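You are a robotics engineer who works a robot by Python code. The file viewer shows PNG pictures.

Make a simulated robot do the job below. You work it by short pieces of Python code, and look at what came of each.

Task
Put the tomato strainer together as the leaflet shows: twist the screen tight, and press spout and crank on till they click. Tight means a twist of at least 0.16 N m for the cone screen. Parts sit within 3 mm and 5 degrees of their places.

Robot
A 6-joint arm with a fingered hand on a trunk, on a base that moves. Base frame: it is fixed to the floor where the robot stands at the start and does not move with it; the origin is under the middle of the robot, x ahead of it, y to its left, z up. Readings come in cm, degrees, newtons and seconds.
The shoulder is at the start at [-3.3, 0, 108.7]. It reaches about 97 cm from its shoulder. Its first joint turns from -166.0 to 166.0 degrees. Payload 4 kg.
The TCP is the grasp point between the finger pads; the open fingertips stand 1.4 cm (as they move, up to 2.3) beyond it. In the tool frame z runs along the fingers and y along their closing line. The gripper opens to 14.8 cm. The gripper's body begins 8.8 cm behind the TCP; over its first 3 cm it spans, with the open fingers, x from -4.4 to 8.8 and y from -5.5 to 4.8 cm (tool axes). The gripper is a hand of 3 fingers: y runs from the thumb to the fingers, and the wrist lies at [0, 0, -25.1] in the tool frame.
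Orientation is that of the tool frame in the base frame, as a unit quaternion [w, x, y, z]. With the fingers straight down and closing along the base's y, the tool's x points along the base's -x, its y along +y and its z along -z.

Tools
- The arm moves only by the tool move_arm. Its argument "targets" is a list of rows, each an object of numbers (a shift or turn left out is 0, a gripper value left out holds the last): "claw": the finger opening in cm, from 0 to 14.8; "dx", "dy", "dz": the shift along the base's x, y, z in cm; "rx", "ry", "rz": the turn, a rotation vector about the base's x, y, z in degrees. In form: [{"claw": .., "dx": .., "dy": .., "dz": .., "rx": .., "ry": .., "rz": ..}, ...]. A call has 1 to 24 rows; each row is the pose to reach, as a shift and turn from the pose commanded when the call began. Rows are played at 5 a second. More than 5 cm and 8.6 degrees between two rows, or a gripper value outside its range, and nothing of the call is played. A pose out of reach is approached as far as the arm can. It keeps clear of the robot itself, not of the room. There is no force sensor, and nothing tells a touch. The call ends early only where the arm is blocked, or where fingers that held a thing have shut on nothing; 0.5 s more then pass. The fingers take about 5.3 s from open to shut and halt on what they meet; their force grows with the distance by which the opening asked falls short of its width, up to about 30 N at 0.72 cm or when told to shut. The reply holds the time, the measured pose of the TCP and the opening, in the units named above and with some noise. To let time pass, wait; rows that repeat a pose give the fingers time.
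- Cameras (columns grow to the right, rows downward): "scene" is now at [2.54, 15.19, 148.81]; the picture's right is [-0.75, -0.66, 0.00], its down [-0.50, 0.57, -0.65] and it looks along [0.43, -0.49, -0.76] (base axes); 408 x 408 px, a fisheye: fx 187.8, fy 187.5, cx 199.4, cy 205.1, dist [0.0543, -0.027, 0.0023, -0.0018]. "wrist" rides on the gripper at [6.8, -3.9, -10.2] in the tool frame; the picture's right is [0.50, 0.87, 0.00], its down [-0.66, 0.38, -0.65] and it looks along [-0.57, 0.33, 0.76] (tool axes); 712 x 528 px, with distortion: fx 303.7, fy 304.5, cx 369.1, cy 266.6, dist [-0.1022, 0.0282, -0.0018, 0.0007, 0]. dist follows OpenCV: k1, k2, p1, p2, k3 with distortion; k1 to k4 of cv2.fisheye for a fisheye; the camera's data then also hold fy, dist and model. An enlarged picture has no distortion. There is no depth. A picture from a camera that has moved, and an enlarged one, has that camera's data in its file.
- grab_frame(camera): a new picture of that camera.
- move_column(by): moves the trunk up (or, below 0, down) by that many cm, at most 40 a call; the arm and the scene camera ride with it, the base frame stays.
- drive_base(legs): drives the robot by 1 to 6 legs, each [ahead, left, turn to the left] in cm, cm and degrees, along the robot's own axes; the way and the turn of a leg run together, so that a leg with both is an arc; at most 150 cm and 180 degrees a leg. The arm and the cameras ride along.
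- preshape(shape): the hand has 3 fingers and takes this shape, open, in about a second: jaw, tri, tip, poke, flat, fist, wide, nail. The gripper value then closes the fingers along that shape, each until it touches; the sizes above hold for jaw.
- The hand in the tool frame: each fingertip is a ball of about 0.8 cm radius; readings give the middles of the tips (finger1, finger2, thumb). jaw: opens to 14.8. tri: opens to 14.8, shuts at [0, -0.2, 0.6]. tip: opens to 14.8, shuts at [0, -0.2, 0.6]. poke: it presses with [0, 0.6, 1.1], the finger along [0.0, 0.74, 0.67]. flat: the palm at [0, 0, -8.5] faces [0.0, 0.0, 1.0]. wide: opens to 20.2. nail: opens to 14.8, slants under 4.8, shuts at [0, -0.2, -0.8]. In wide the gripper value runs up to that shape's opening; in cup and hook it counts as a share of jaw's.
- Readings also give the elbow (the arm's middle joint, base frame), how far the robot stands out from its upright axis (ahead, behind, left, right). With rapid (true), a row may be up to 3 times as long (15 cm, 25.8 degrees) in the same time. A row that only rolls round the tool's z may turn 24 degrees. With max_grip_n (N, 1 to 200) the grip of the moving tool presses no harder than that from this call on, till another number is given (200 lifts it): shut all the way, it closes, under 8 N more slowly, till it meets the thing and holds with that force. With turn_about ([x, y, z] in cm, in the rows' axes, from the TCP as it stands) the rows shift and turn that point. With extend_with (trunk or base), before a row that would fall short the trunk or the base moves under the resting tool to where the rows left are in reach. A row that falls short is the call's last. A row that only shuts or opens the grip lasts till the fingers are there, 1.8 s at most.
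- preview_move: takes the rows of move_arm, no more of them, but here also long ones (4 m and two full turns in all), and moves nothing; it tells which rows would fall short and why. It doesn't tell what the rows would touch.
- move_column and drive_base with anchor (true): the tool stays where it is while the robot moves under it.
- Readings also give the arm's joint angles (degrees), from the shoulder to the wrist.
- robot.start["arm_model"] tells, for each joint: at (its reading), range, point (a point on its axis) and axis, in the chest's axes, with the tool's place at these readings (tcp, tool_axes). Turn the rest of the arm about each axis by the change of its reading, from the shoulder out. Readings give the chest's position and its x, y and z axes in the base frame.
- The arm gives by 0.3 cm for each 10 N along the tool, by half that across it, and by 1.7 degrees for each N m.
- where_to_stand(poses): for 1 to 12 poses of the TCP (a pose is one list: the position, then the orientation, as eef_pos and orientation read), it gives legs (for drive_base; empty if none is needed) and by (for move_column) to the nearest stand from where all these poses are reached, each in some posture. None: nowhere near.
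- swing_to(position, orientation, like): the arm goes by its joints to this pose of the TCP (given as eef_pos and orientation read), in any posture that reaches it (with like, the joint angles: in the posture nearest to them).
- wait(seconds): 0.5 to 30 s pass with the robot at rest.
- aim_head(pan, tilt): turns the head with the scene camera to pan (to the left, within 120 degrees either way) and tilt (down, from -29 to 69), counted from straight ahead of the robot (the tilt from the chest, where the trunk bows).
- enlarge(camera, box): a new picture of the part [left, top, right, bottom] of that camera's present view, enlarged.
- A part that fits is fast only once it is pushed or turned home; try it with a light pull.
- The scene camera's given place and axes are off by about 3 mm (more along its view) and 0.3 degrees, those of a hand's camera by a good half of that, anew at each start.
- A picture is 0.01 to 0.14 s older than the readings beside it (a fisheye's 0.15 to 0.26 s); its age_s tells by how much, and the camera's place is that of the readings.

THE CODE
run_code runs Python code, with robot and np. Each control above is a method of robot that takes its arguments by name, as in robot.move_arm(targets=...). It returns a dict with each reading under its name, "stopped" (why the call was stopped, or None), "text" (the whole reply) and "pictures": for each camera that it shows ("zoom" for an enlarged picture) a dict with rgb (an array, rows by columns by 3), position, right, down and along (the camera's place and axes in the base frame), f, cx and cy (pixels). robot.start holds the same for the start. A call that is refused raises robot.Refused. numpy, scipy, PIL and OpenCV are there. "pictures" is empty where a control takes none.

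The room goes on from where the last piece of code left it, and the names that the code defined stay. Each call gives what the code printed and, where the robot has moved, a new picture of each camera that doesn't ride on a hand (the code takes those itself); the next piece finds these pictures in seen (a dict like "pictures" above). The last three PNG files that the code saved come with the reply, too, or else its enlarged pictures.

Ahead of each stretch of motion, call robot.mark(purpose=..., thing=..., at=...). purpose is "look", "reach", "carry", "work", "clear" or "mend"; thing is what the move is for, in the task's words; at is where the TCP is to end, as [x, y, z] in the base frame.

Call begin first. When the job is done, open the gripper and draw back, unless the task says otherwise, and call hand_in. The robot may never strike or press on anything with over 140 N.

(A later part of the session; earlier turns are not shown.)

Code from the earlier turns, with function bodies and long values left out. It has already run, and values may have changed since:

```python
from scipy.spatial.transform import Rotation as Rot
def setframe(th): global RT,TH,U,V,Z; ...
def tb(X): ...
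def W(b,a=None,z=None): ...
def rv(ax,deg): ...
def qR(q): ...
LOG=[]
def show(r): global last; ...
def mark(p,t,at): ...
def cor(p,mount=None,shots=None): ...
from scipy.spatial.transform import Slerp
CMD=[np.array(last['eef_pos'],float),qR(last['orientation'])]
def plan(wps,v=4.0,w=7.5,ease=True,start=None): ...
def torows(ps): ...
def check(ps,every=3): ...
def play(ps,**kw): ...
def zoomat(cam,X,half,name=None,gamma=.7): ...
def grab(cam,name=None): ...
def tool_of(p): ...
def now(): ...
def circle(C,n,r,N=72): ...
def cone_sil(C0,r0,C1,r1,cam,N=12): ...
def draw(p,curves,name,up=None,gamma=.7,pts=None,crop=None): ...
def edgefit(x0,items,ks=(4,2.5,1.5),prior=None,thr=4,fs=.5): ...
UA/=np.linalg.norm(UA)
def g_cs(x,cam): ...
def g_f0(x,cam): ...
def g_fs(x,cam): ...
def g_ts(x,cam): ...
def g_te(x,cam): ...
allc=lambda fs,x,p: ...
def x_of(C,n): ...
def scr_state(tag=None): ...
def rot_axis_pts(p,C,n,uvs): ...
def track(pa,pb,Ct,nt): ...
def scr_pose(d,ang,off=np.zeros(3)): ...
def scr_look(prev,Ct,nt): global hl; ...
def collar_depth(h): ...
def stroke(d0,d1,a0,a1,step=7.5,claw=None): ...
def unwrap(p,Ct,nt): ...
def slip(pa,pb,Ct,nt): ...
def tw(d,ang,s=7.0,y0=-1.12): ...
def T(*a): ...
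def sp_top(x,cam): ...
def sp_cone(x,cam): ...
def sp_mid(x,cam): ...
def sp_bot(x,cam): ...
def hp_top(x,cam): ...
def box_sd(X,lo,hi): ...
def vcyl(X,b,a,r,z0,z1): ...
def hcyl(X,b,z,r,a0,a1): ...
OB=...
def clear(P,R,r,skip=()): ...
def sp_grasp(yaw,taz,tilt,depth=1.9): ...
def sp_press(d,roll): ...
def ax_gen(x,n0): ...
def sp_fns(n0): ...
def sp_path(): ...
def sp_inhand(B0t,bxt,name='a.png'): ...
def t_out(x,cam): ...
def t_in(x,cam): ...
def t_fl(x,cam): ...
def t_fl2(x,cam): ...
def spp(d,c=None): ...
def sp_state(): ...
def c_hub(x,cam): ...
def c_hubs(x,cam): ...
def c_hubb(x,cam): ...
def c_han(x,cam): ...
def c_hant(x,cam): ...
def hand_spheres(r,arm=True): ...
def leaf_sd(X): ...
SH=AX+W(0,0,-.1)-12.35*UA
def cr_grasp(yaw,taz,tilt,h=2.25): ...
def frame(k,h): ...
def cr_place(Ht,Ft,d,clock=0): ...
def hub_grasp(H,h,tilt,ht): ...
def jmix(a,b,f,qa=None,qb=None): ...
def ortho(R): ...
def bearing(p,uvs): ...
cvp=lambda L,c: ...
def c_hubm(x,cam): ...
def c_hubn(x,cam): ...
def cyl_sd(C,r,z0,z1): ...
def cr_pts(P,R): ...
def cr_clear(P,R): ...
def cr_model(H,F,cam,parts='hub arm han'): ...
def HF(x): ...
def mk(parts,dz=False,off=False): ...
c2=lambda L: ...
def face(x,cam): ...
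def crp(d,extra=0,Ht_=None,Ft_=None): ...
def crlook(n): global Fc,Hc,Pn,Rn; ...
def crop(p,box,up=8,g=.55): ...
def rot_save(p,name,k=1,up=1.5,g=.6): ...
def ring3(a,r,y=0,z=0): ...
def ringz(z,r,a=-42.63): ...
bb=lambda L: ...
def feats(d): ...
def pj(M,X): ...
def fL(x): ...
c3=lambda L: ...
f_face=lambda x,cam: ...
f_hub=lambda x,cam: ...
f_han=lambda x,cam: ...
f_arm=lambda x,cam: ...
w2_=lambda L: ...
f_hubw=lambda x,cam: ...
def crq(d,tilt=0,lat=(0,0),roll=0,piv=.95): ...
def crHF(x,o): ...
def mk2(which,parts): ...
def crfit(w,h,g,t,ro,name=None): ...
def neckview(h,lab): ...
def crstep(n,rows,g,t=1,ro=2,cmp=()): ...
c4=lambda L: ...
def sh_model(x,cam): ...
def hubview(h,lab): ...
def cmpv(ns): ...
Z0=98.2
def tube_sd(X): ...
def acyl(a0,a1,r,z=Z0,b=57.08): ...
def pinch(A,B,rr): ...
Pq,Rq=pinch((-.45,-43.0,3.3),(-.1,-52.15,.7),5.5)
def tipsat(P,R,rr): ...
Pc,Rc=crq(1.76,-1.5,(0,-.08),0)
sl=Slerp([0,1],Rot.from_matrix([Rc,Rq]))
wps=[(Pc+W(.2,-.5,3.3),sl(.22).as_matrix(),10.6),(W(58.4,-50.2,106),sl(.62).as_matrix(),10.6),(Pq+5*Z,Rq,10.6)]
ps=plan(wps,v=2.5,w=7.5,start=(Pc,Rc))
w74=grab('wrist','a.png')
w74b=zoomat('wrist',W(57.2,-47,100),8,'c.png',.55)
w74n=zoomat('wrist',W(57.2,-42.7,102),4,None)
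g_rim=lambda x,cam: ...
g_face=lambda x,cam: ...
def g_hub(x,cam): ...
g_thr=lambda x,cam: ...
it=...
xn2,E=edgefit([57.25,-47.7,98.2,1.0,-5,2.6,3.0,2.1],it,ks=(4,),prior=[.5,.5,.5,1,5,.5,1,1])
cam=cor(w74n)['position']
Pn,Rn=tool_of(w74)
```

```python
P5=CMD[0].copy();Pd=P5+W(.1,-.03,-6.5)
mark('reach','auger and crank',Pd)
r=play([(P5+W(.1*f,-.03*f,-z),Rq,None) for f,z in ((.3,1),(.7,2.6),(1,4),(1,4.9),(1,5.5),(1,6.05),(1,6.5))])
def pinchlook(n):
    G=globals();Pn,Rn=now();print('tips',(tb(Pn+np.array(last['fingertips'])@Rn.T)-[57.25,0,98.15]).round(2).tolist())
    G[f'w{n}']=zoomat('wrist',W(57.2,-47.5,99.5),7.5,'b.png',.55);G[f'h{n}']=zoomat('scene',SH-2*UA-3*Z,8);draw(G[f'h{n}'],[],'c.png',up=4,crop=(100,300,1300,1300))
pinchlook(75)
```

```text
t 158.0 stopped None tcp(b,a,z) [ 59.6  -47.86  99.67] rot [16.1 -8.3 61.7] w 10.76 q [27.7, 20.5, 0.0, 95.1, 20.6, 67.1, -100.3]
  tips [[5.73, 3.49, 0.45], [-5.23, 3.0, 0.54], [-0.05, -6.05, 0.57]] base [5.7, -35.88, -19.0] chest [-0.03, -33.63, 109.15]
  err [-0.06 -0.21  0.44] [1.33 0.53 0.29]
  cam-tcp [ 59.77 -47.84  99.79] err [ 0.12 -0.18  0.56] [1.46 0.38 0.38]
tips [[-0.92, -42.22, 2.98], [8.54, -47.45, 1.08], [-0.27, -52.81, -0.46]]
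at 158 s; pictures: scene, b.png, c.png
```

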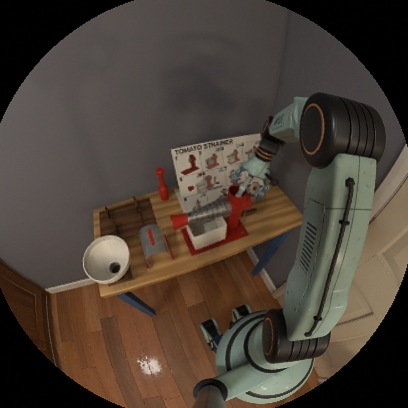

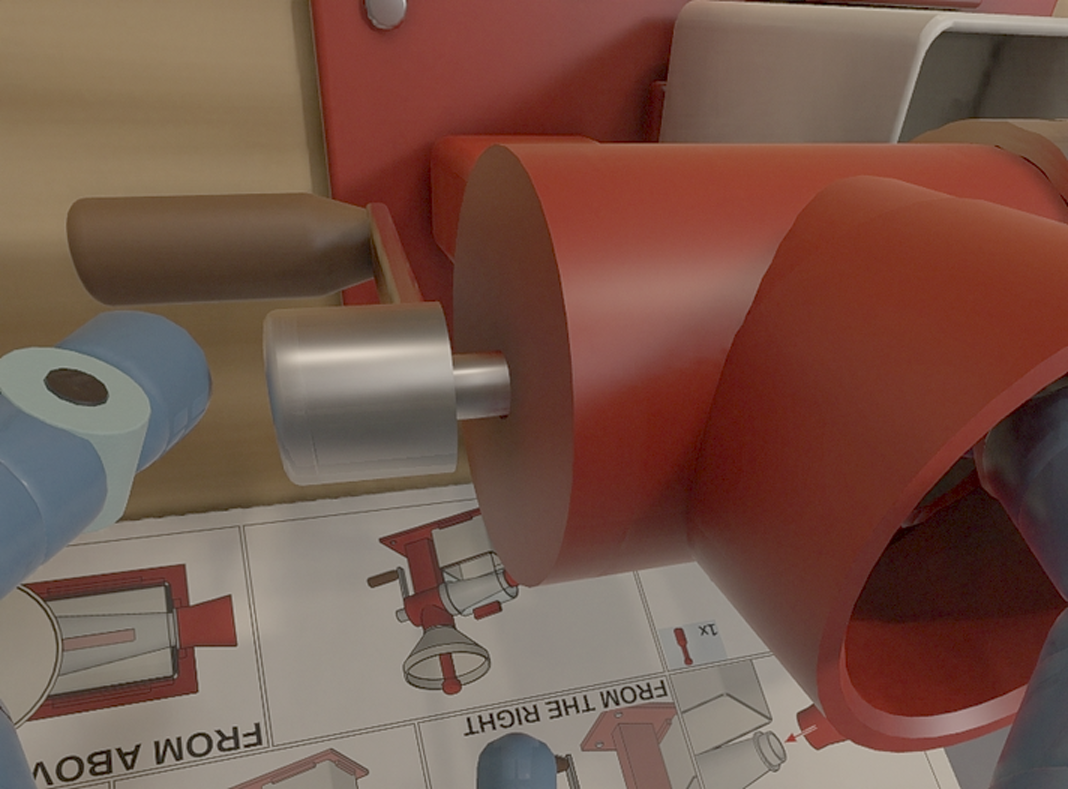

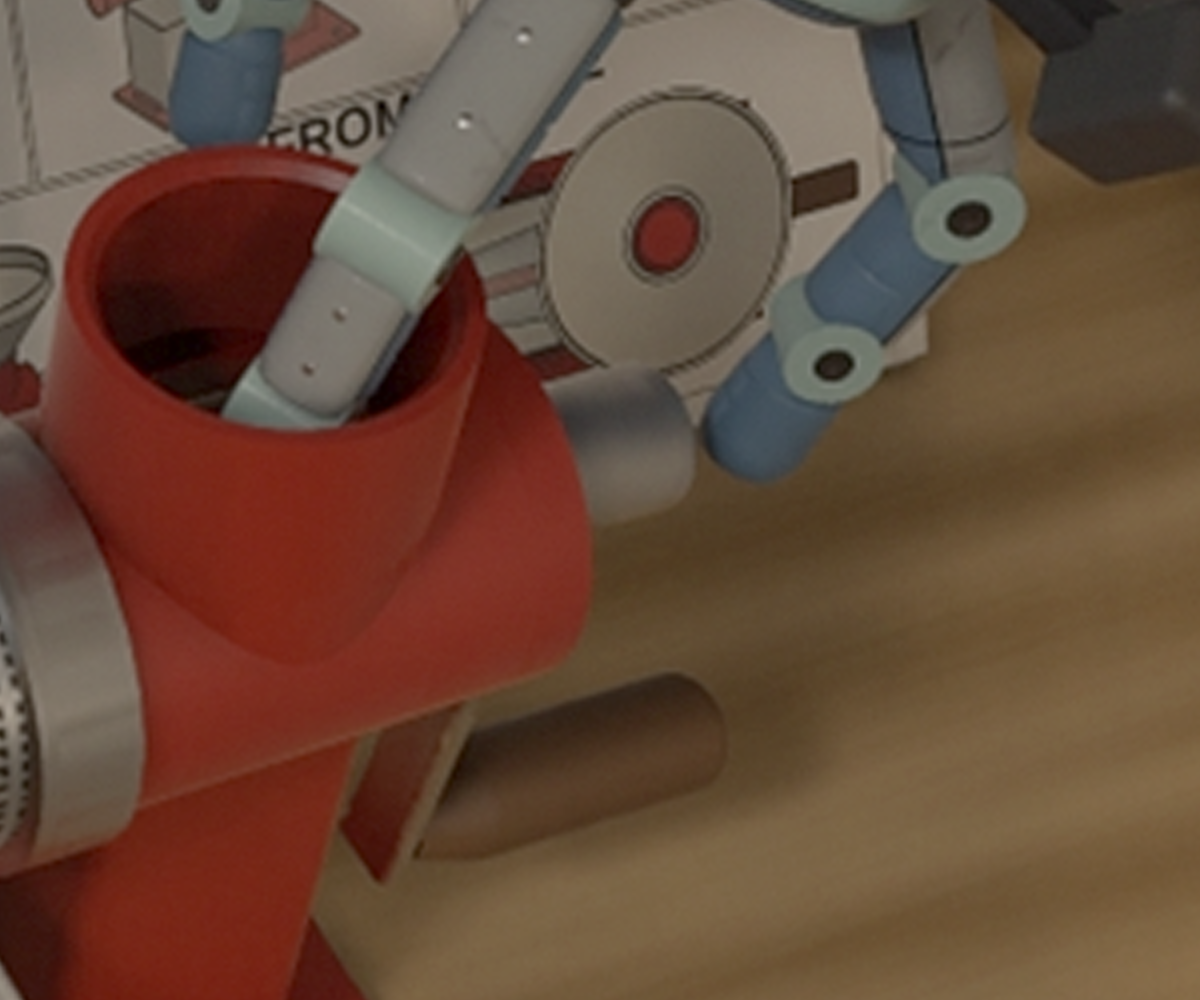

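```python
Aw=W(56.5,-42.5,101.1);Rq2=rv(V,-3.5)@Rq;Pq2=Aw+rv(V,-3.5)@(CMD[0]-Aw)-.25*Z
print(tb(Pq2),tb(Rq2[:,2]))
mark('work','crank',Pq2)
r=play([((CMD[0]+Pq2)/2,rv(V,-1.75)@Rq,7.6),(Pq2,Rq2,7.6),(Pq2,Rq2,7.2),(Pq2,Rq2,7.2)],max_grip_n=25)
pinchlook(76)
```

```text
[ 59.658 -47.762  99.299] [-0.009  0.214 -0.977]
t 160.3 stopped None tcp(b,a,z) [ 59.45 -47.68 100.39] rot [13.9 -6.9 61.9] w 8.29 q [26.6, 19.2, 0.0, 95.4, 18.2, 66.5, -98.0]
  tips [[4.75, 2.77, 0.43], [-4.47, 2.57, 0.62], [-0.01, -4.54, 0.48]] base [5.71, -35.88, -19.0] chest [-0.18, -33.4, 109.09]
  err [-0.21  0.08  1.09] [2.4  0.61 0.43]
  cam-tcp [ 59.57 -47.66 100.46] err [-0.09  0.1   1.16] [2.47 0.72 0.35]
tips [[-0.58, -43.05, 3.15], [7.46, -47.31, 1.64], [0.19, -51.44, 0.87]]
at 161 s; pictures: scene, b.png, c.png
```

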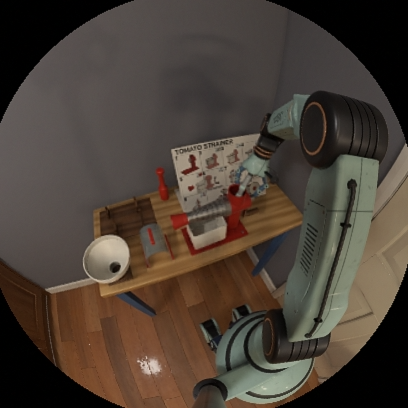

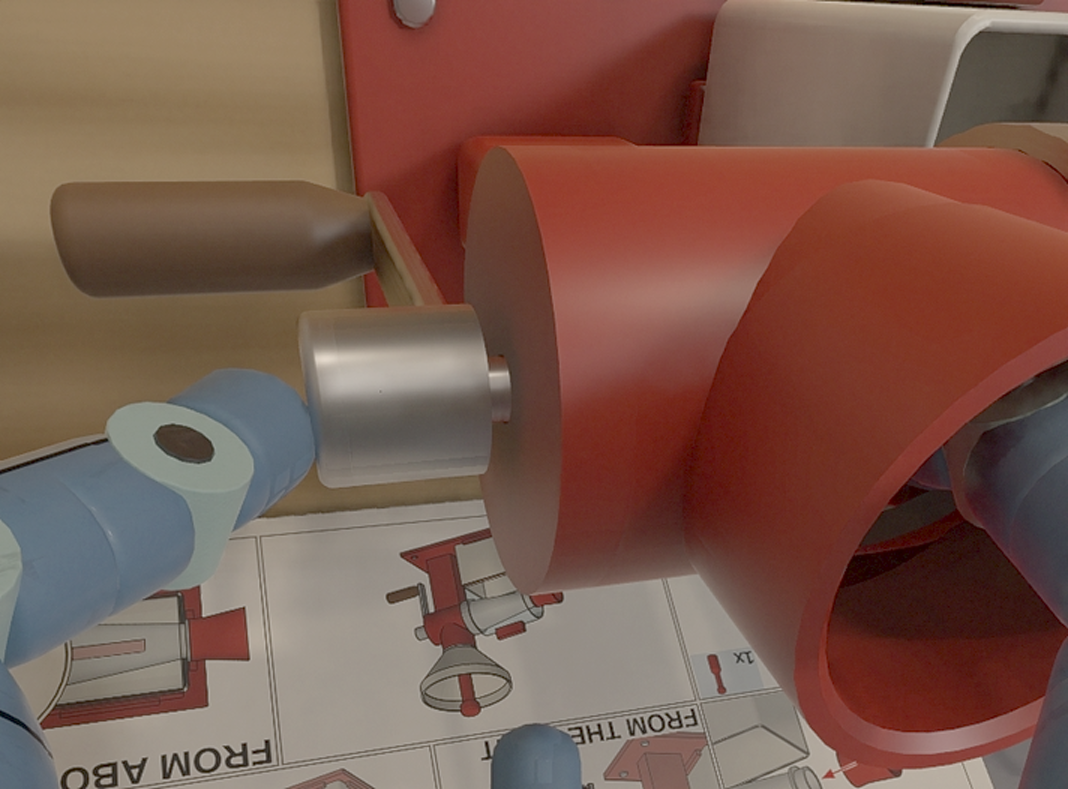

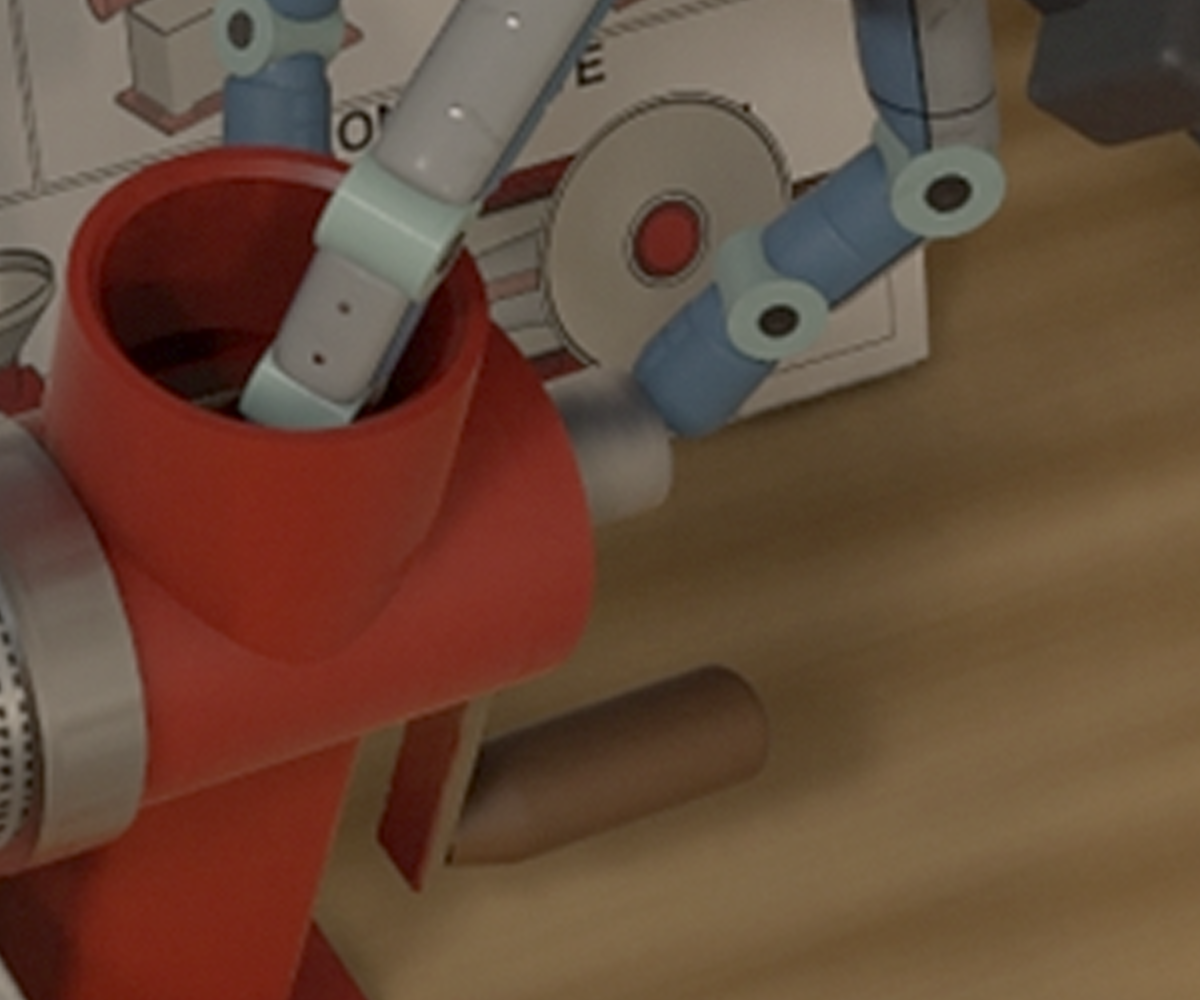

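```python
import inspect
print(tb(CMD[0]), CMD[1])
print(last['text'])
```

```text
[ 59.658 -47.762  99.299] [[-0.691  0.721  0.059]
 [ 0.715  0.668  0.206]
 [ 0.109  0.184 -0.977]]
t: 160.3
eef_pos: [41.25, -64.08, 100.39]
orientation: [-0.021, 0.389, 0.912, 0.127]
gripper_width: 8.29
shape: jaw
fingertips: [[4.75, 2.77, 0.43], [-4.47, 2.57, 0.62], [-0.01, -4.54, 0.48]]
joint angles: [26.6, 19.2, 0.0, 95.4, 18.2, 66.5, -98.0]
elbow: [18.73, -47.54, 140.04]
joints allow a turn about the tool's z of: [270.0, -70.0]
trunk travel left (down, up): [-23.9, 7.8]
robot x, y, heading: [5.71, -35.88, -19.0]
stands out: [50.8, 29.8, 35.6, 28.1]
chest position: [-0.18, -33.4, 109.09]
chest axes: [[0.9333, -0.3218, -0.1594], [0.3259, 0.9454, -0.0002], [0.1508, -0.0517, 0.9872]]
head pan, tilt: [-22.0, 50.1]
at 161 s; pictures: none, as the robot has not moved
```

```python
print(len(LOG), type(LOG[-1]))
for r in LOG[-60:]:
    try:
        R=qR(r['orientation']);print(r['t'],tb(np.array(r['eef_pos'])).round(2),'z',tb(R[:,2]).round(2),'y',tb(R[:,1]).round(2),r['gripper_width'],np.round(r['joint angles']).astype(int).tolist())
    except Exception as e: print('x',e, str(r)[:100])
pinchlook(77)
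```

```text
82 <class 'dict'>
52.0 [74.13 -2.02 87.59] z [ 0. -0. -1.] y [0.99 0.11 0.  ] 5.8 [-27, 52, 0, 54, -5, 65, 22]
54.9 [ 58.36 -16.2   98.36] z [-0.21  0.   -0.98] y [ 0.97  0.13 -0.2 ] 5.69 [-19, 21, 0, 95, 1, 66, 11]
57.4 [ 58.16 -29.48  97.58] z [-0.67 -0.05 -0.74] y [ 0.74  0.11 -0.67] 5.69 [-4, 38, 0, 75, -1, 100, -4]
58.9 [ 58.17 -30.79  97.67] z [-0.66 -0.05 -0.75] y [ 0.74  0.12 -0.67] 5.71 [-3, 38, 0, 75, -2, 100, -5]
60.0 [ 58.01 -31.24  97.46] z [-0.66 -0.08 -0.74] y [ 0.74  0.1  -0.67] 5.61 [-3, 38, 0, 76, -4, 99, -4]
61.1 [ 57.94 -31.41  97.43] z [-0.66 -0.08 -0.74] y [ 0.74  0.09 -0.67] 5.61 [-3, 38, 0, 76, -4, 99, -4]
62.8 [ 58.27 -31.48  97.83] z [-0.24 -0.09 -0.97] y [ 0.96  0.09 -0.25] 5.72 [-4, 19, 0, 99, -5, 67, 0]
64.7 [ 58.31 -31.64  98.39] z [ 0.34 -0.09 -0.93] y [0.94 0.1  0.34] 5.68 [-5, 1, 0, 128, -19, 23, 16]
69.6 [ 57.98 -31.86  97.44] z [-0.7   0.01 -0.72] y [ 0.71  0.12 -0.69] 5.99 [0, 40, 0, 73, 0, 102, -7]
71.2 [ 58.43 -32.12  98.06] z [-0.16  0.   -0.99] y [ 0.98  0.12 -0.16] 5.96 [0, 16, 0, 103, 0, 61, -7]
72.7 [ 58.34 -31.97  98.55] z [ 0.42 -0.   -0.91] y [0.9  0.11 0.42] 5.89 [0, -1, 0, 132, -1, 16, -6]
77.4 [ 58.13 -32.14  97.45] z [-0.7   0.   -0.72] y [ 0.71  0.12 -0.69] 5.99 [0, 40, 0, 73, 0, 102, -7]
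79.3 [ 58.39 -32.19  98.13] z [-0.07 -0.   -1.  ] y [ 0.99  0.12 -0.07] 5.9 [0, 13, 0, 108, 0, 55, -7]
80.4 [ 58.43 -32.27  98.18] z [ 0.13 -0.   -0.99] y [0.99 0.12 0.12] 5.87 [0, 6, 0, 117, 0, 40, -7]
81.8 [ 57.84 -32.23 104.03] z [ 0.12  0.   -0.99] y [0.99 0.12 0.12] 8.87 [0, 1, 0, 114, 0, 49, -8]
84.2 [ 76.02 -21.02  90.04] z [ 0.29  0.03 -0.96] y [0.94 0.17 0.29] 6.74 [-11, 33, 0, 90, -6, 32, 5]
86.5 [ 75.98 -21.02  85.83] z [ 0.29  0.02 -0.96] y [0.94 0.17 0.29] 4.54 [-11, 36, 0, 91, -7, 27, 6]
90.2 [ 59.71 -17.2  100.96] z [-0.07 -0.85 -0.52] y [ 0.37  0.47 -0.8 ] 4.45 [-38, 39, 0, 80, -44, 100, -15]
91.8 [ 57.5  -18.44  98.3 ] z [ 0.03 -0.97 -0.22] y [ 0.08  0.23 -0.97] 4.45 [-42, 46, 0, 87, -54, 106, -22]
93.7 [ 57.46 -20.48  98.01] z [ 0.03 -0.97 -0.22] y [ 0.08  0.23 -0.97] 4.52 [-40, 45, 0, 90, -55, 104, -21]
94.7 [ 57.48 -20.79  98.12] z [ 0.03 -0.97 -0.23] y [ 0.08  0.23 -0.97] 4.56 [-40, 44, 0, 91, -55, 104, -22]
95.5 [ 57.44 -20.57  98.09] z [ 0.03 -0.97 -0.23] y [ 0.08  0.23 -0.97] 4.52 [-40, 45, 0, 90, -55, 104, -22]
97.7 [ 57.44 -18.39 103.71] z [ 0.03 -0.97 -0.23] y [ 0.08  0.23 -0.97] 7.99 [-42, 41, 0, 87, -55, 110, -27]
100.8 [ 58.72 -43.85 108.86] z [-0.48 -0.3  -0.82] y [ 0.87 -0.12 -0.47] 4.0 [4, 24, 0, 77, -19, 98, 0]
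103.6 [ 68.22 -74.25  92.61] z [-0.  0. -1.] y [ 0.47 -0.88 -0.  ] 4.0 [38, 55, 0, 42, 6, 76, 22]
106.1 [ 68.56 -74.79  87.01] z [-0. -0. -1.] y [ 0.47 -0.88 -0.  ] 2.69 [38, 60, 0, 42, 6, 71, 22]
107.0 [ 68.35 -74.91  88.37] z [-0. -0. -1.] y [ 0.47 -0.88 -0.  ] 2.64 [38, 58, 0, 43, 6, 72, 22]
109.9 [ 51.93 -72.33  87.08] z [ 0.  0. -1.] y [ 0.98 -0.21  0.  ] 2.75 [47, 37, 0, 91, 9, 46, -42]
112.9 [ 58.27 -64.31  88.32] z [-0.1  -0.3  -0.95] y [ 0.97  0.17 -0.15] 3.54 [28, 32, 0, 97, -20, 41, -24]
115.0 [ 57.98 -64.4   84.28] z [-0.1  -0.29 -0.95] y [ 0.97  0.17 -0.15] 2.67 [28, 36, 0, 98, -22, 37, -22]
118.4 [ 57.14 -53.3   98.81] z [ 0.12  0.86 -0.5 ] y [0.64 0.32 0.7 ] 2.67 [47, 42, 0, 82, 47, 98, -110]
119.7 [ 57.03 -52.59  98.29] z [ 0.1   0.96 -0.24] y [0.63 0.13 0.76] 2.66 [47, 51, 0, 78, 53, 110, -111]
121.2 [ 57.14 -50.44  98.09] z [ 0.1   0.98 -0.19] y [0.63 0.09 0.77] 2.67 [46, 50, 0, 81, 55, 110, -112]
122.4 [ 57.1  -49.61  98.15] z [ 0.1   0.98 -0.19] y [0.63 0.09 0.77] 2.67 [45, 50, 0, 83, 55, 109, -113]
123.2 [ 57.02 -49.56  98.03] z [ 0.1   0.98 -0.19] y [0.63 0.09 0.77] 2.67 [45, 49, 0, 83, 55, 109, -113]
124.5 [ 57.09 -50.34  98.15] z [ 0.1   0.98 -0.19] y [0.64 0.09 0.77] 2.66 [46, 50, 0, 81, 55, 110, -112]
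125.9 [ 57.08 -50.15  98.2 ] z [ 0.09  0.93 -0.37] y [0.63 0.23 0.74] 2.66 [45, 44, 0, 84, 51, 102, -112]
126.7 [ 57.11 -50.72  98.29] z [ 0.09  0.93 -0.37] y [0.63 0.23 0.74] 2.66 [45, 45, 0, 83, 50, 103, -112]
128.2 [ 57.17 -50.47  98.68] z [ 0.09  0.98 -0.2 ] y [0.64 0.09 0.77] 2.75 [46, 50, 0, 81, 55, 110, -112]
130.6 [ 56.95 -50.22  98.87] z [ 0.1   0.98 -0.2 ] y [0.63 0.09 0.77] 2.86 [46, 49, 0, 82, 55, 110, -112]
131.7 [ 57.21 -49.99  98.95] z [ 0.05  0.98 -0.21] y [0.78 0.09 0.62] 2.82 [45, 49, 0, 80, 54, 111, -100]
133.0 [ 56.86 -49.62  98.93] z [ 0.15  0.98 -0.15] y [0.32 0.1  0.94] 2.87 [46, 49, 0, 85, 58, 110, -134]
134.6 [ 56.85 -50.1   98.52] z [ 0.15  0.98 -0.15] y [0.36 0.09 0.93] 2.76 [46, 50, 0, 84, 58, 110, -131]
135.4 [ 56.99 -50.25  98.75] z [ 0.13  0.98 -0.16] y [0.47 0.09 0.88] 2.76 [46, 50, 0, 83, 57, 110, -124]
135.9 [ 57.06 -50.39  98.73] z [ 0.13  0.98 -0.17] y [0.47 0.09 0.88] 2.76 [46, 50, 0, 82, 57, 111, -124]
136.7 [ 56.96 -50.2   98.77] z [ 0.13  0.98 -0.17] y [0.47 0.08 0.88] 2.74 [46, 50, 0, 83, 57, 110, -124]
137.3 [ 56.97 -50.06  98.79] z [ 0.13  0.98 -0.17] y [0.44 0.09 0.9 ] 2.73 [46, 49, 0, 84, 57, 110, -126]
137.8 [ 56.82 -49.69  98.67] z [ 0.13  0.98 -0.17] y [0.43 0.1  0.9 ] 2.73 [46, 49, 0, 84, 57, 110, -127]
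139.5 [ 56.93 -50.64  97.82] z [ 0.12  0.98 -0.17] y [0.54 0.08 0.84] 2.63 [46, 51, 0, 81, 56, 111, -119]
141.4 [ 56.92 -50.46  98.51] z [ 0.16  0.92 -0.37] y [0.5  0.25 0.83] 2.63 [46, 43, 0, 88, 53, 100, -123]
142.8 [ 56.94 -51.31  98.48] z [ 0.14  0.97 -0.2 ] y [0.46 0.11 0.88] 2.61 [47, 50, 0, 81, 56, 110, -124]
144.4 [ 57.04 -53.4   98.74] z [ 0.14  0.87 -0.47] y [0.56 0.32 0.76] 2.62 [48, 42, 0, 83, 49, 99, -117]
146.1 [ 56.95 -50.52  98.18] z [ 0.13  0.99 -0.11] y [0.49 0.03 0.87] 2.61 [46, 52, 0, 81, 58, 113, -122]
147.6 [ 56.71 -50.15  97.53] z [ 0.13  0.99 -0.08] y [0.48 0.01 0.88] 2.6 [46, 54, 0, 82, 58, 113, -124]
148.4 [ 56.82 -49.94  97.54] z [ 0.13  0.99 -0.08] y [0.48 0.01 0.88] 2.58 [46, 53, 0, 82, 58, 113, -124]
150.0 [ 56.92 -50.43  98.05] z [ 0.12  0.99 -0.11] y [0.49 0.04 0.87] 2.67 [46, 52, 0, 81, 58, 113, -123]
152.0 [ 56.77 -50.81  98.29] z [ 0.13  0.99 -0.1 ] y [0.49 0.02 0.87] 2.71 [46, 53, 0, 81, 58, 113, -122]
156.1 [ 59.72 -47.69 105.81] z [-0.    0.27 -0.96] y [0.47 0.85 0.24] 10.57 [28, 16, 0, 92, 19, 73, -97]
158.0 [ 59.6  -47.86  99.67] z [-0.02  0.3  -0.96] y [0.47 0.85 0.25] 10.76 [28, 20, 0, 95, 21, 67, -100]
160.3 [ 59.45 -47.68 100.39] z [-0.02  0.25 -0.97] y [0.47 0.86 0.22] 8.29 [27, 19, 0, 95, 18, 66, -98]
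  cam-tcp [ 59.46 -47.48 100.71] err [-0.2   0.28  1.41] [3.06 0.94 0.5 ]
tips [[-0.7, -42.88, 3.46], [7.34, -47.1, 1.88], [0.08, -51.24, 1.09]]
at 161 s; pictures: b.png, c.png
```

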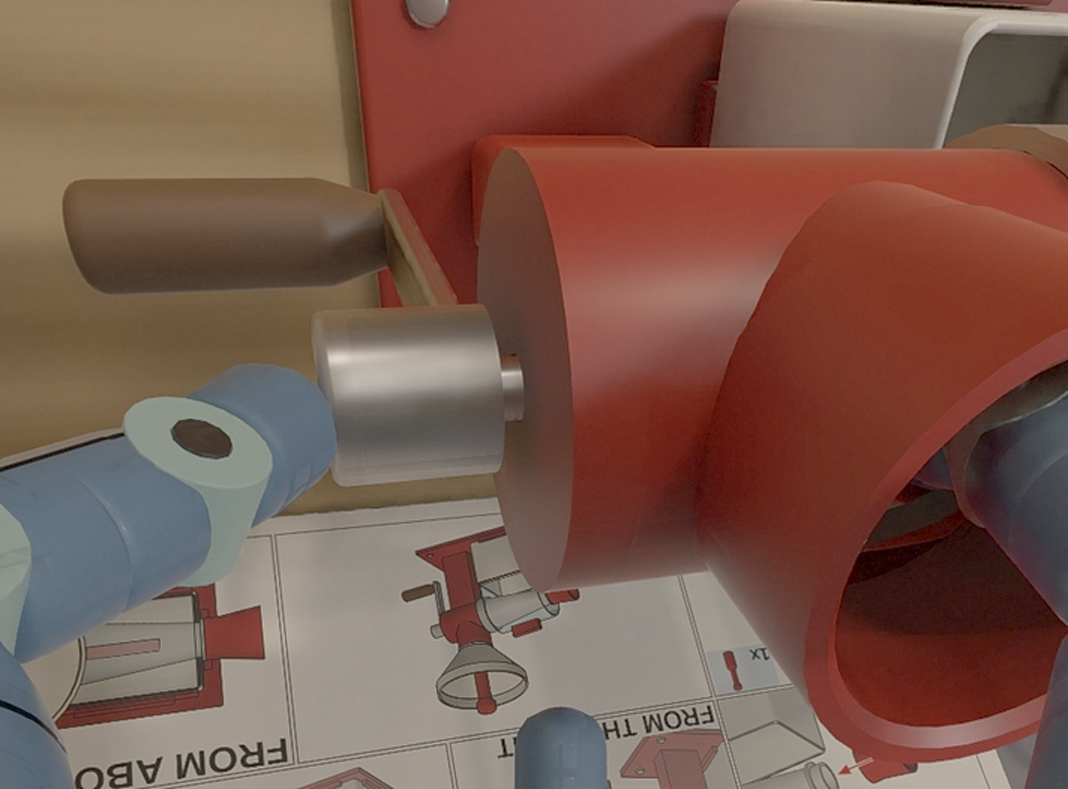

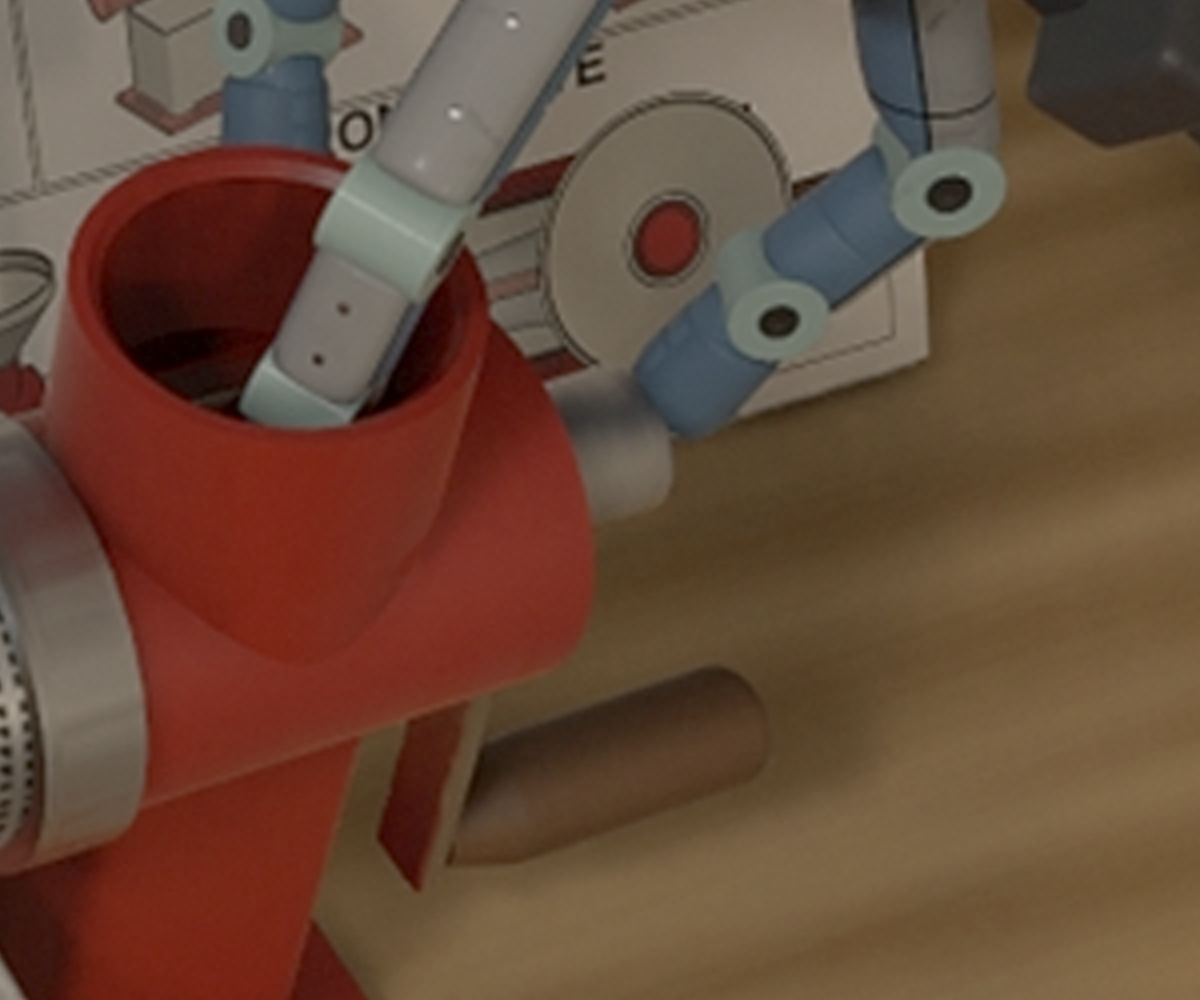

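```python
Pc=Pq+6.5*Z
mark('clear','crank',Pc)
ps=[(Pq+0.5*Z,Rq,8.3),(Pq+1.1*Z,Rq,8.3),(Pq+1.6*Z,Rq,8.8),(Pq+2.0*Z,Rq,9.4),(Pq+2.6*Z,Rq,10.0),(Pq+3.6*Z,Rq,10.5),(Pq+5.2*Z,Rq,10.5),(Pc,Rq,10.5)]
for P,R,c in ps[2:]: print(clear(P,R,c/2+.8), clear(P,R,c/2+.8,skip=[k for k in OB if k!='neck']))
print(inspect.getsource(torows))
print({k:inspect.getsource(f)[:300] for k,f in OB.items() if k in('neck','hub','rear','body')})
```

```text
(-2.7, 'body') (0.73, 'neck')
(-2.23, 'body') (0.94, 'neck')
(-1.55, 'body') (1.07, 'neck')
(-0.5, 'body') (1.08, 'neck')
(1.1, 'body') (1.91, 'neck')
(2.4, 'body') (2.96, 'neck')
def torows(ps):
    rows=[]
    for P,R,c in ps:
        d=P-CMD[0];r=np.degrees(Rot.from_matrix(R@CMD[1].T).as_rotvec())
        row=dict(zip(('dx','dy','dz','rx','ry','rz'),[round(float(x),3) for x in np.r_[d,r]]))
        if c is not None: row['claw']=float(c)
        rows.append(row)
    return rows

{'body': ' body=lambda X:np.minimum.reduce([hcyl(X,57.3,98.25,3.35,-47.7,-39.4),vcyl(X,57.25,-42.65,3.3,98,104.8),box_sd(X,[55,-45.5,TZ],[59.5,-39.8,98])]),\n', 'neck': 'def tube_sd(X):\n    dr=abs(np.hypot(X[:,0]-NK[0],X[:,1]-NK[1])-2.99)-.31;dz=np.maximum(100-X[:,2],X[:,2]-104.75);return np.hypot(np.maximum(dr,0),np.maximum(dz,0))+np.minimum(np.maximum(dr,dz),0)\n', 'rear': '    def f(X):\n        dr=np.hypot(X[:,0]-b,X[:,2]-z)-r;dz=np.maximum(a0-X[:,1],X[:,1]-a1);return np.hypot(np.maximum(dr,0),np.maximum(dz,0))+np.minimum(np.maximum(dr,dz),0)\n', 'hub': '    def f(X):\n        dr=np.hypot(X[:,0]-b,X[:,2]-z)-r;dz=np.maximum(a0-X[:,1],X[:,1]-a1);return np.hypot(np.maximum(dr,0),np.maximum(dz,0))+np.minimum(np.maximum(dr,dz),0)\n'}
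at 161 s; pictures: none, as the robot has not moved
```

```python
r=play(ps,max_grip_n=3)
pinchlook(78); cmpv([76,78])
```

```text
t 163.5 stopped None tcp(b,a,z) [ 59.61 -47.63 107.23] rot [14.6 -8.1 61.7] w 10.35 q [27.7, 14.9, 0.0, 90.2, 18.6, 75.6, -96.4]
  tips [[5.18, 3.0, 0.56], [-5.17, 2.97, 0.64], [0.0, -6.0, 0.62]] base [5.7, -35.88, -19.0] chest [0.03, -33.62, 109.2]
  err [ 0.05  0.   -0.  ] [ 0.01 -0.04  0.16]
  cam-tcp [ 59.73 -47.61 107.29] err [0.17 0.02 0.06] [ 0.02 -0.18  0.07]
tips [[-0.69, -42.58, 10.01], [8.43, -47.24, 8.54], [-0.35, -52.54, 7.12]]
at 163 s; pictures: scene, b.png, c.png, a.png
```

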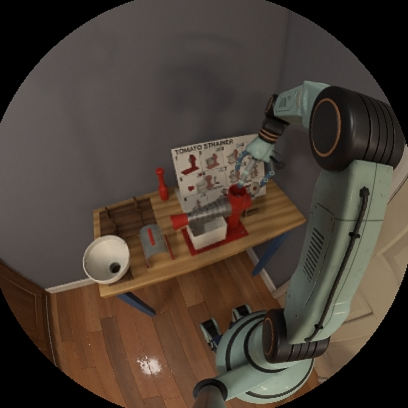

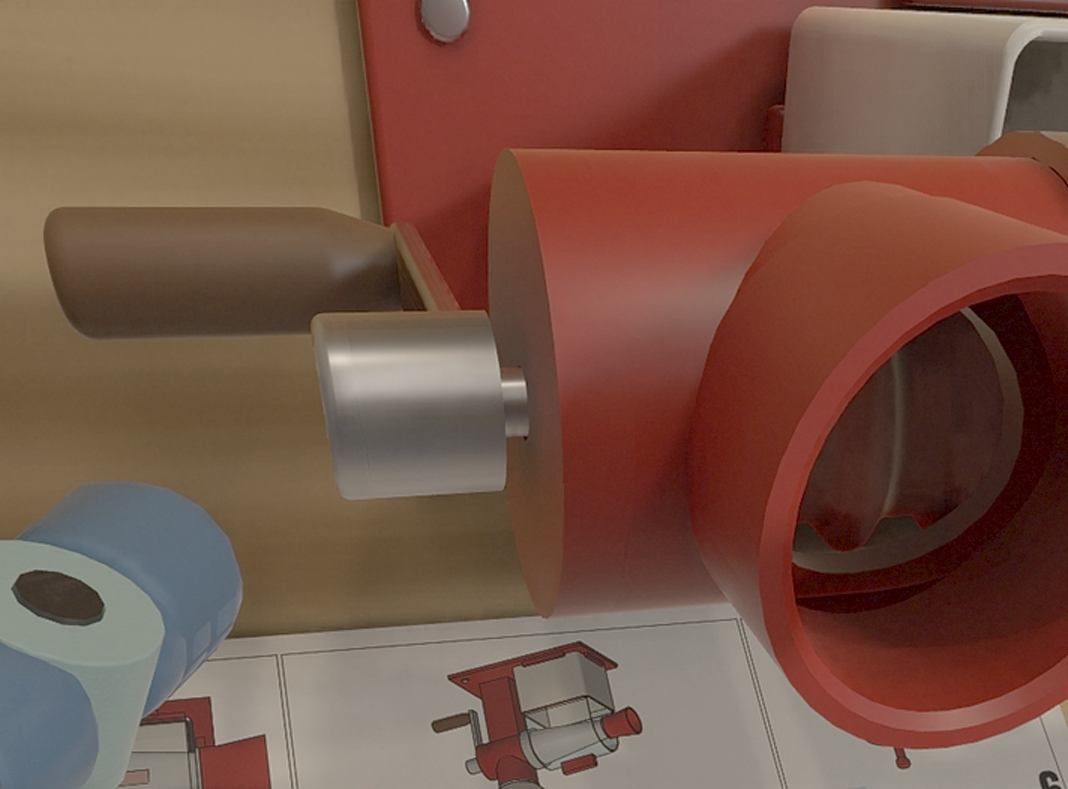

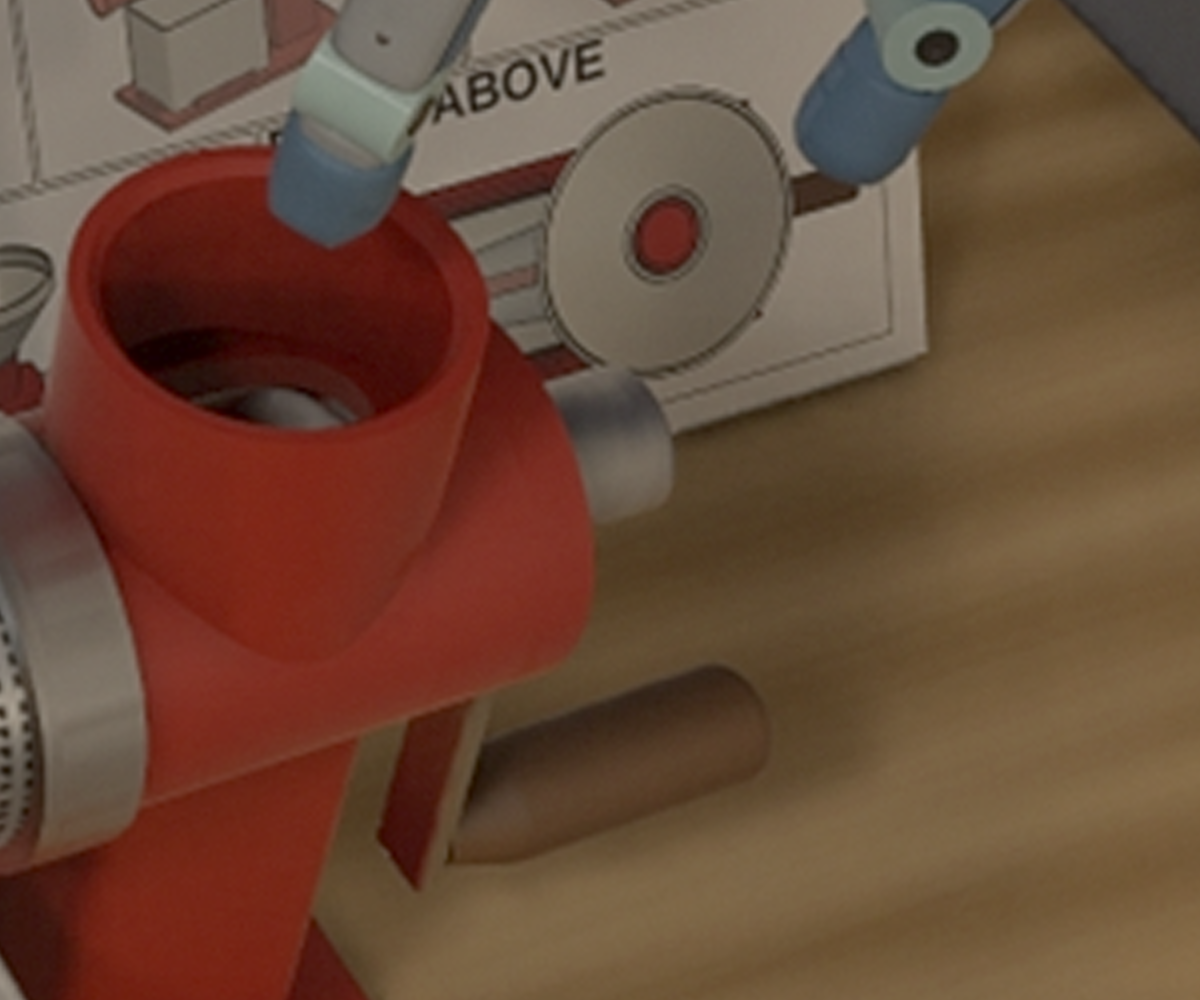

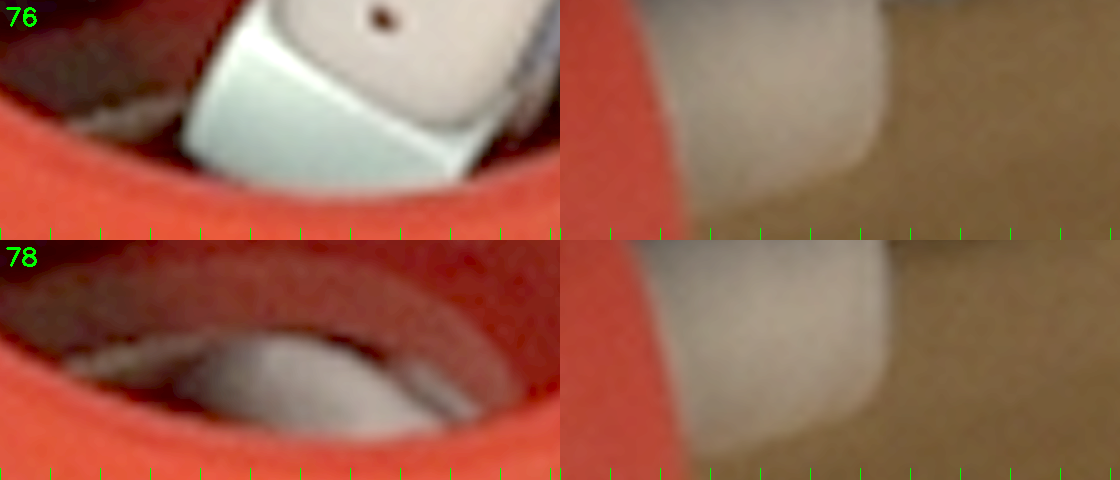

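```python
print(Z0,tb(UA),tb(SH))
rl=[r for r in LOG if abs(r['t']-124.5)<.05][0]
Rh=qR(rl['orientation'])
Ch=W(57.08,-49.85,Z0)      # centre of the three tips on the hub
Ph=Ch-Rh@[0,-.0,.55]
print(tb(Ph))
OB['hub']=acyl(57.15,98.15,1.25,-50.9,-48.1) if False else OB['hub']
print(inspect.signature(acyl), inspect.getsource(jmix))
sl=Slerp([0,1],Rot.from_matrix(np.array([CMD[1],Rh])))
wps=[(W(58.2,-51.5,105.2),sl(.45).as_matrix(),4.6),(W(57.1,-53.0,100.3),sl(.88).as_matrix(),4.6),(Ph-1.6*UA+.1*Z,Rh,4.6,2.0),(Ph,Rh,4.2,1.2)]
ps=plan(wps,v=3,w=7.5)
check(ps,2)
w=10.35
for i,(P,R,c) in enumerate(ps):
    w=max(c,w-.5) if i>0 else w
    print(i,tb(P).round(1),round(w,1),clear(P,R,w/2+.8),clear(P,R,w/2+.8,skip=('hub',)))
```

```text
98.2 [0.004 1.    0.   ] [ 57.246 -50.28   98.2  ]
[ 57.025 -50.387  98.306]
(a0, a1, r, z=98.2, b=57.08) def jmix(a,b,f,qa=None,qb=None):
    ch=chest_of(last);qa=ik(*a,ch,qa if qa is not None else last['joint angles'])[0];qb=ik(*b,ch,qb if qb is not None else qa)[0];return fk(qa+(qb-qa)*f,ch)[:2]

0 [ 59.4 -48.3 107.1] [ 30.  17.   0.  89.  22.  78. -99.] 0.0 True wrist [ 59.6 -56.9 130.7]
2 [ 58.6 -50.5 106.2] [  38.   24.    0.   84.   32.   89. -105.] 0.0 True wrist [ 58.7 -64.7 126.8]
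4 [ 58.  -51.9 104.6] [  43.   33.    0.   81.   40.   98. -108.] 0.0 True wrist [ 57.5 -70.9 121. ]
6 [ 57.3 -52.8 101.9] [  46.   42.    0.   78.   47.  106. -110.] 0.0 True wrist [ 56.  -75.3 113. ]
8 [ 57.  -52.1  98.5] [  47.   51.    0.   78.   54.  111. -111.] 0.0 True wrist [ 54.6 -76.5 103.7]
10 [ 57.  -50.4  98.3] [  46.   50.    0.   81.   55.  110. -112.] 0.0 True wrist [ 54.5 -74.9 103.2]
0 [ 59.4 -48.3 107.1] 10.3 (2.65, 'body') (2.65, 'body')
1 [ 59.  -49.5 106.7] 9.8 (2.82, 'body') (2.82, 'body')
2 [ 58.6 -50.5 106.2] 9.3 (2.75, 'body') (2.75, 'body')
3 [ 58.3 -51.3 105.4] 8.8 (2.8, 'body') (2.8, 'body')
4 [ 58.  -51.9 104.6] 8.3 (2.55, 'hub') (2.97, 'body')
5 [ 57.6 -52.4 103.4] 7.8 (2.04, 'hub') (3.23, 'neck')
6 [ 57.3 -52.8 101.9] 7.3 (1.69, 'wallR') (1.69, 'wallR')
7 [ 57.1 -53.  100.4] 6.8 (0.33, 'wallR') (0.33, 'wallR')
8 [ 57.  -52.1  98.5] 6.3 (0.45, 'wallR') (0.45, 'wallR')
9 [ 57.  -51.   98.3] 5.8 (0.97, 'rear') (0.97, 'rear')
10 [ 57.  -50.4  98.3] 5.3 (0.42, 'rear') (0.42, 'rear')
at 163 s; pictures: none, as the robot has not moved
```

```python
OB['hub']=acyl(-50.9,-48.1,1.25)
Ch=W(57.08,-49.95,Z0);Ph=Ch-Rh@[0,0,.55]
wps=[(W(58.2,-51.0,105.0),sl(.45).as_matrix(),4.2),(W(57.1,-52.3,100.3),sl(.85).as_matrix(),4.2),(Ph-1.1*UA+.1*Z,sl(.98).as_matrix(),4.2,1.6),(Ph,Rh,4.0,.6)]
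ps=plan(wps,v=3,w=7.5)
check(ps,2)
w=10.35
for i,(P,R,c) in enumerate(ps):
    w=max(c,w-.5) if i>0 else w
    print(i,tb(P).round(1),round(w,1),clear(P,R,w/2+.8),clear(P,R,w/2+.8,skip=[k for k in OB if k!='hub']),clear(P,R,w/2+.8,skip=[k for k in OB if k!='wallR']))
```

```text
0 [ 59.4 -48.2 107.1] [ 30.  16.   0.  89.  22.  78. -99.] 0.0 True wrist [ 59.6 -56.7 130.7]
2 [ 58.7 -50.  106.1] [  37.   24.    0.   85.   31.   88. -104.] 0.0 True wrist [ 58.8 -63.9 127. ]
4 [ 58.  -51.2 104.6] [  42.   31.    0.   82.   39.   96. -108.] 0.0 True wrist [ 57.6 -69.7 121.6]
6 [ 57.3 -52.1 102. ] [  45.   40.    0.   80.   46.  104. -110.] 0.0 True wrist [ 56.2 -74.1 114. ]
8 [ 57.  -51.9  98.9] [  46.   49.    0.   79.   52.  109. -111.] 0.0 True wrist [ 54.9 -76.  105.6]
10 [ 57.  -50.7  98.3] [  46.   50.    0.   81.   55.  110. -112.] 0.0 True wrist [ 54.6 -75.2 103.3]
11 [ 57.  -50.5  98.3] [  46.   50.    0.   81.   55.  110. -112.] 0.0 True wrist [ 54.5 -75.  103.2]
0 [ 59.4 -48.2 107.1] 10.3 (2.61, 'body') (4.88, 'hub') (20.35, 'wallR')
1 [ 59.  -49.2 106.7] 9.8 (2.74, 'body') (4.33, 'hub') (16.57, 'wallR')
2 [ 58.7 -50.  106.1] 9.3 (2.62, 'body') (3.74, 'hub') (13.09, 'wallR')
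3 [ 58.4 -50.7 105.4] 8.8 (2.45, 'body') (3.14, 'hub') (9.98, 'wallR')
4 [ 58.  -51.2 104.6] 8.3 (2.43, 'body') (2.56, 'hub') (7.27, 'wallR')
5 [ 57.7 -51.7 103.4] 7.8 (2.03, 'hub') (2.03, 'hub') (4.88, 'wallR')
6 [ 57.3 -52.1 102. ] 7.3 (1.69, 'hub') (1.69, 'hub') (2.9, 'wallR')
7 [ 57.1 -52.3 100.5] 6.8 (1.45, 'wallR') (1.54, 'hub') (1.45, 'wallR')
8 [ 57.  -51.9  98.9] 6.3 (0.98, 'wallR') (1.64, 'hub') (0.98, 'wallR')
9 [ 57.  -51.3  98.4] 5.8 (1.26, 'wallR') (1.53, 'hub') (1.26, 'wallR')
10 [ 57.  -50.7  98.3] 5.3 (0.77, 'rear') (1.25, 'hub') (1.77, 'wallR')
11 [ 57.  -50.5  98.3] 4.8 (0.57, 'rear') (1.01, 'hub') (2.01, 'wallR')
at 163 s; pictures: none, as the robot has not moved
```

```python
mark('reach','crank',Ph)
r=play(ps,max_grip_n=12)
Pn,Rn=now()
w79=zoomat('wrist',W(57.2,-49.5,98.2),5,'b.png',.55)
h79=zoomat('scene',SH-2*UA-3*Z,8);draw(h79,[],'c.png',up=4,crop=(100,300,1300,1300))
print((tb(Pn+np.array(last['fingertips'])@Rn.T)-[57.25,0,98.15]).round(2))
```

```text
t 166.1 stopped None tcp(b,a,z) [ 57.02 -50.47  98.2 ] rot [ 70.9 -38.8  37.9] w 4.0 q [45.7, 50.4, 0.0, 80.8, 55.0, 110.4, -112.1]
  tips [[2.43, 1.39, 0.54], [-2.46, 1.41, 0.62], [0.0, -2.82, 0.66]] base [5.7, -35.88, -19.0] chest [0.04, -33.63, 109.21]
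  err [-0.01  0.02 -0.11] [ 0.13 -0.07 -0.13]
  cam-tcp [ 57.19 -50.43  98.3 ] err [ 0.16  0.05 -0.  ] [ 0.04 -0.02  0.01]
[[ -0.98 -49.3    2.6 ]
 [  2.78 -50.19  -0.39]
 [ -1.79 -50.04  -2.14]]
at 166 s; pictures: scene, b.png, c.png
```

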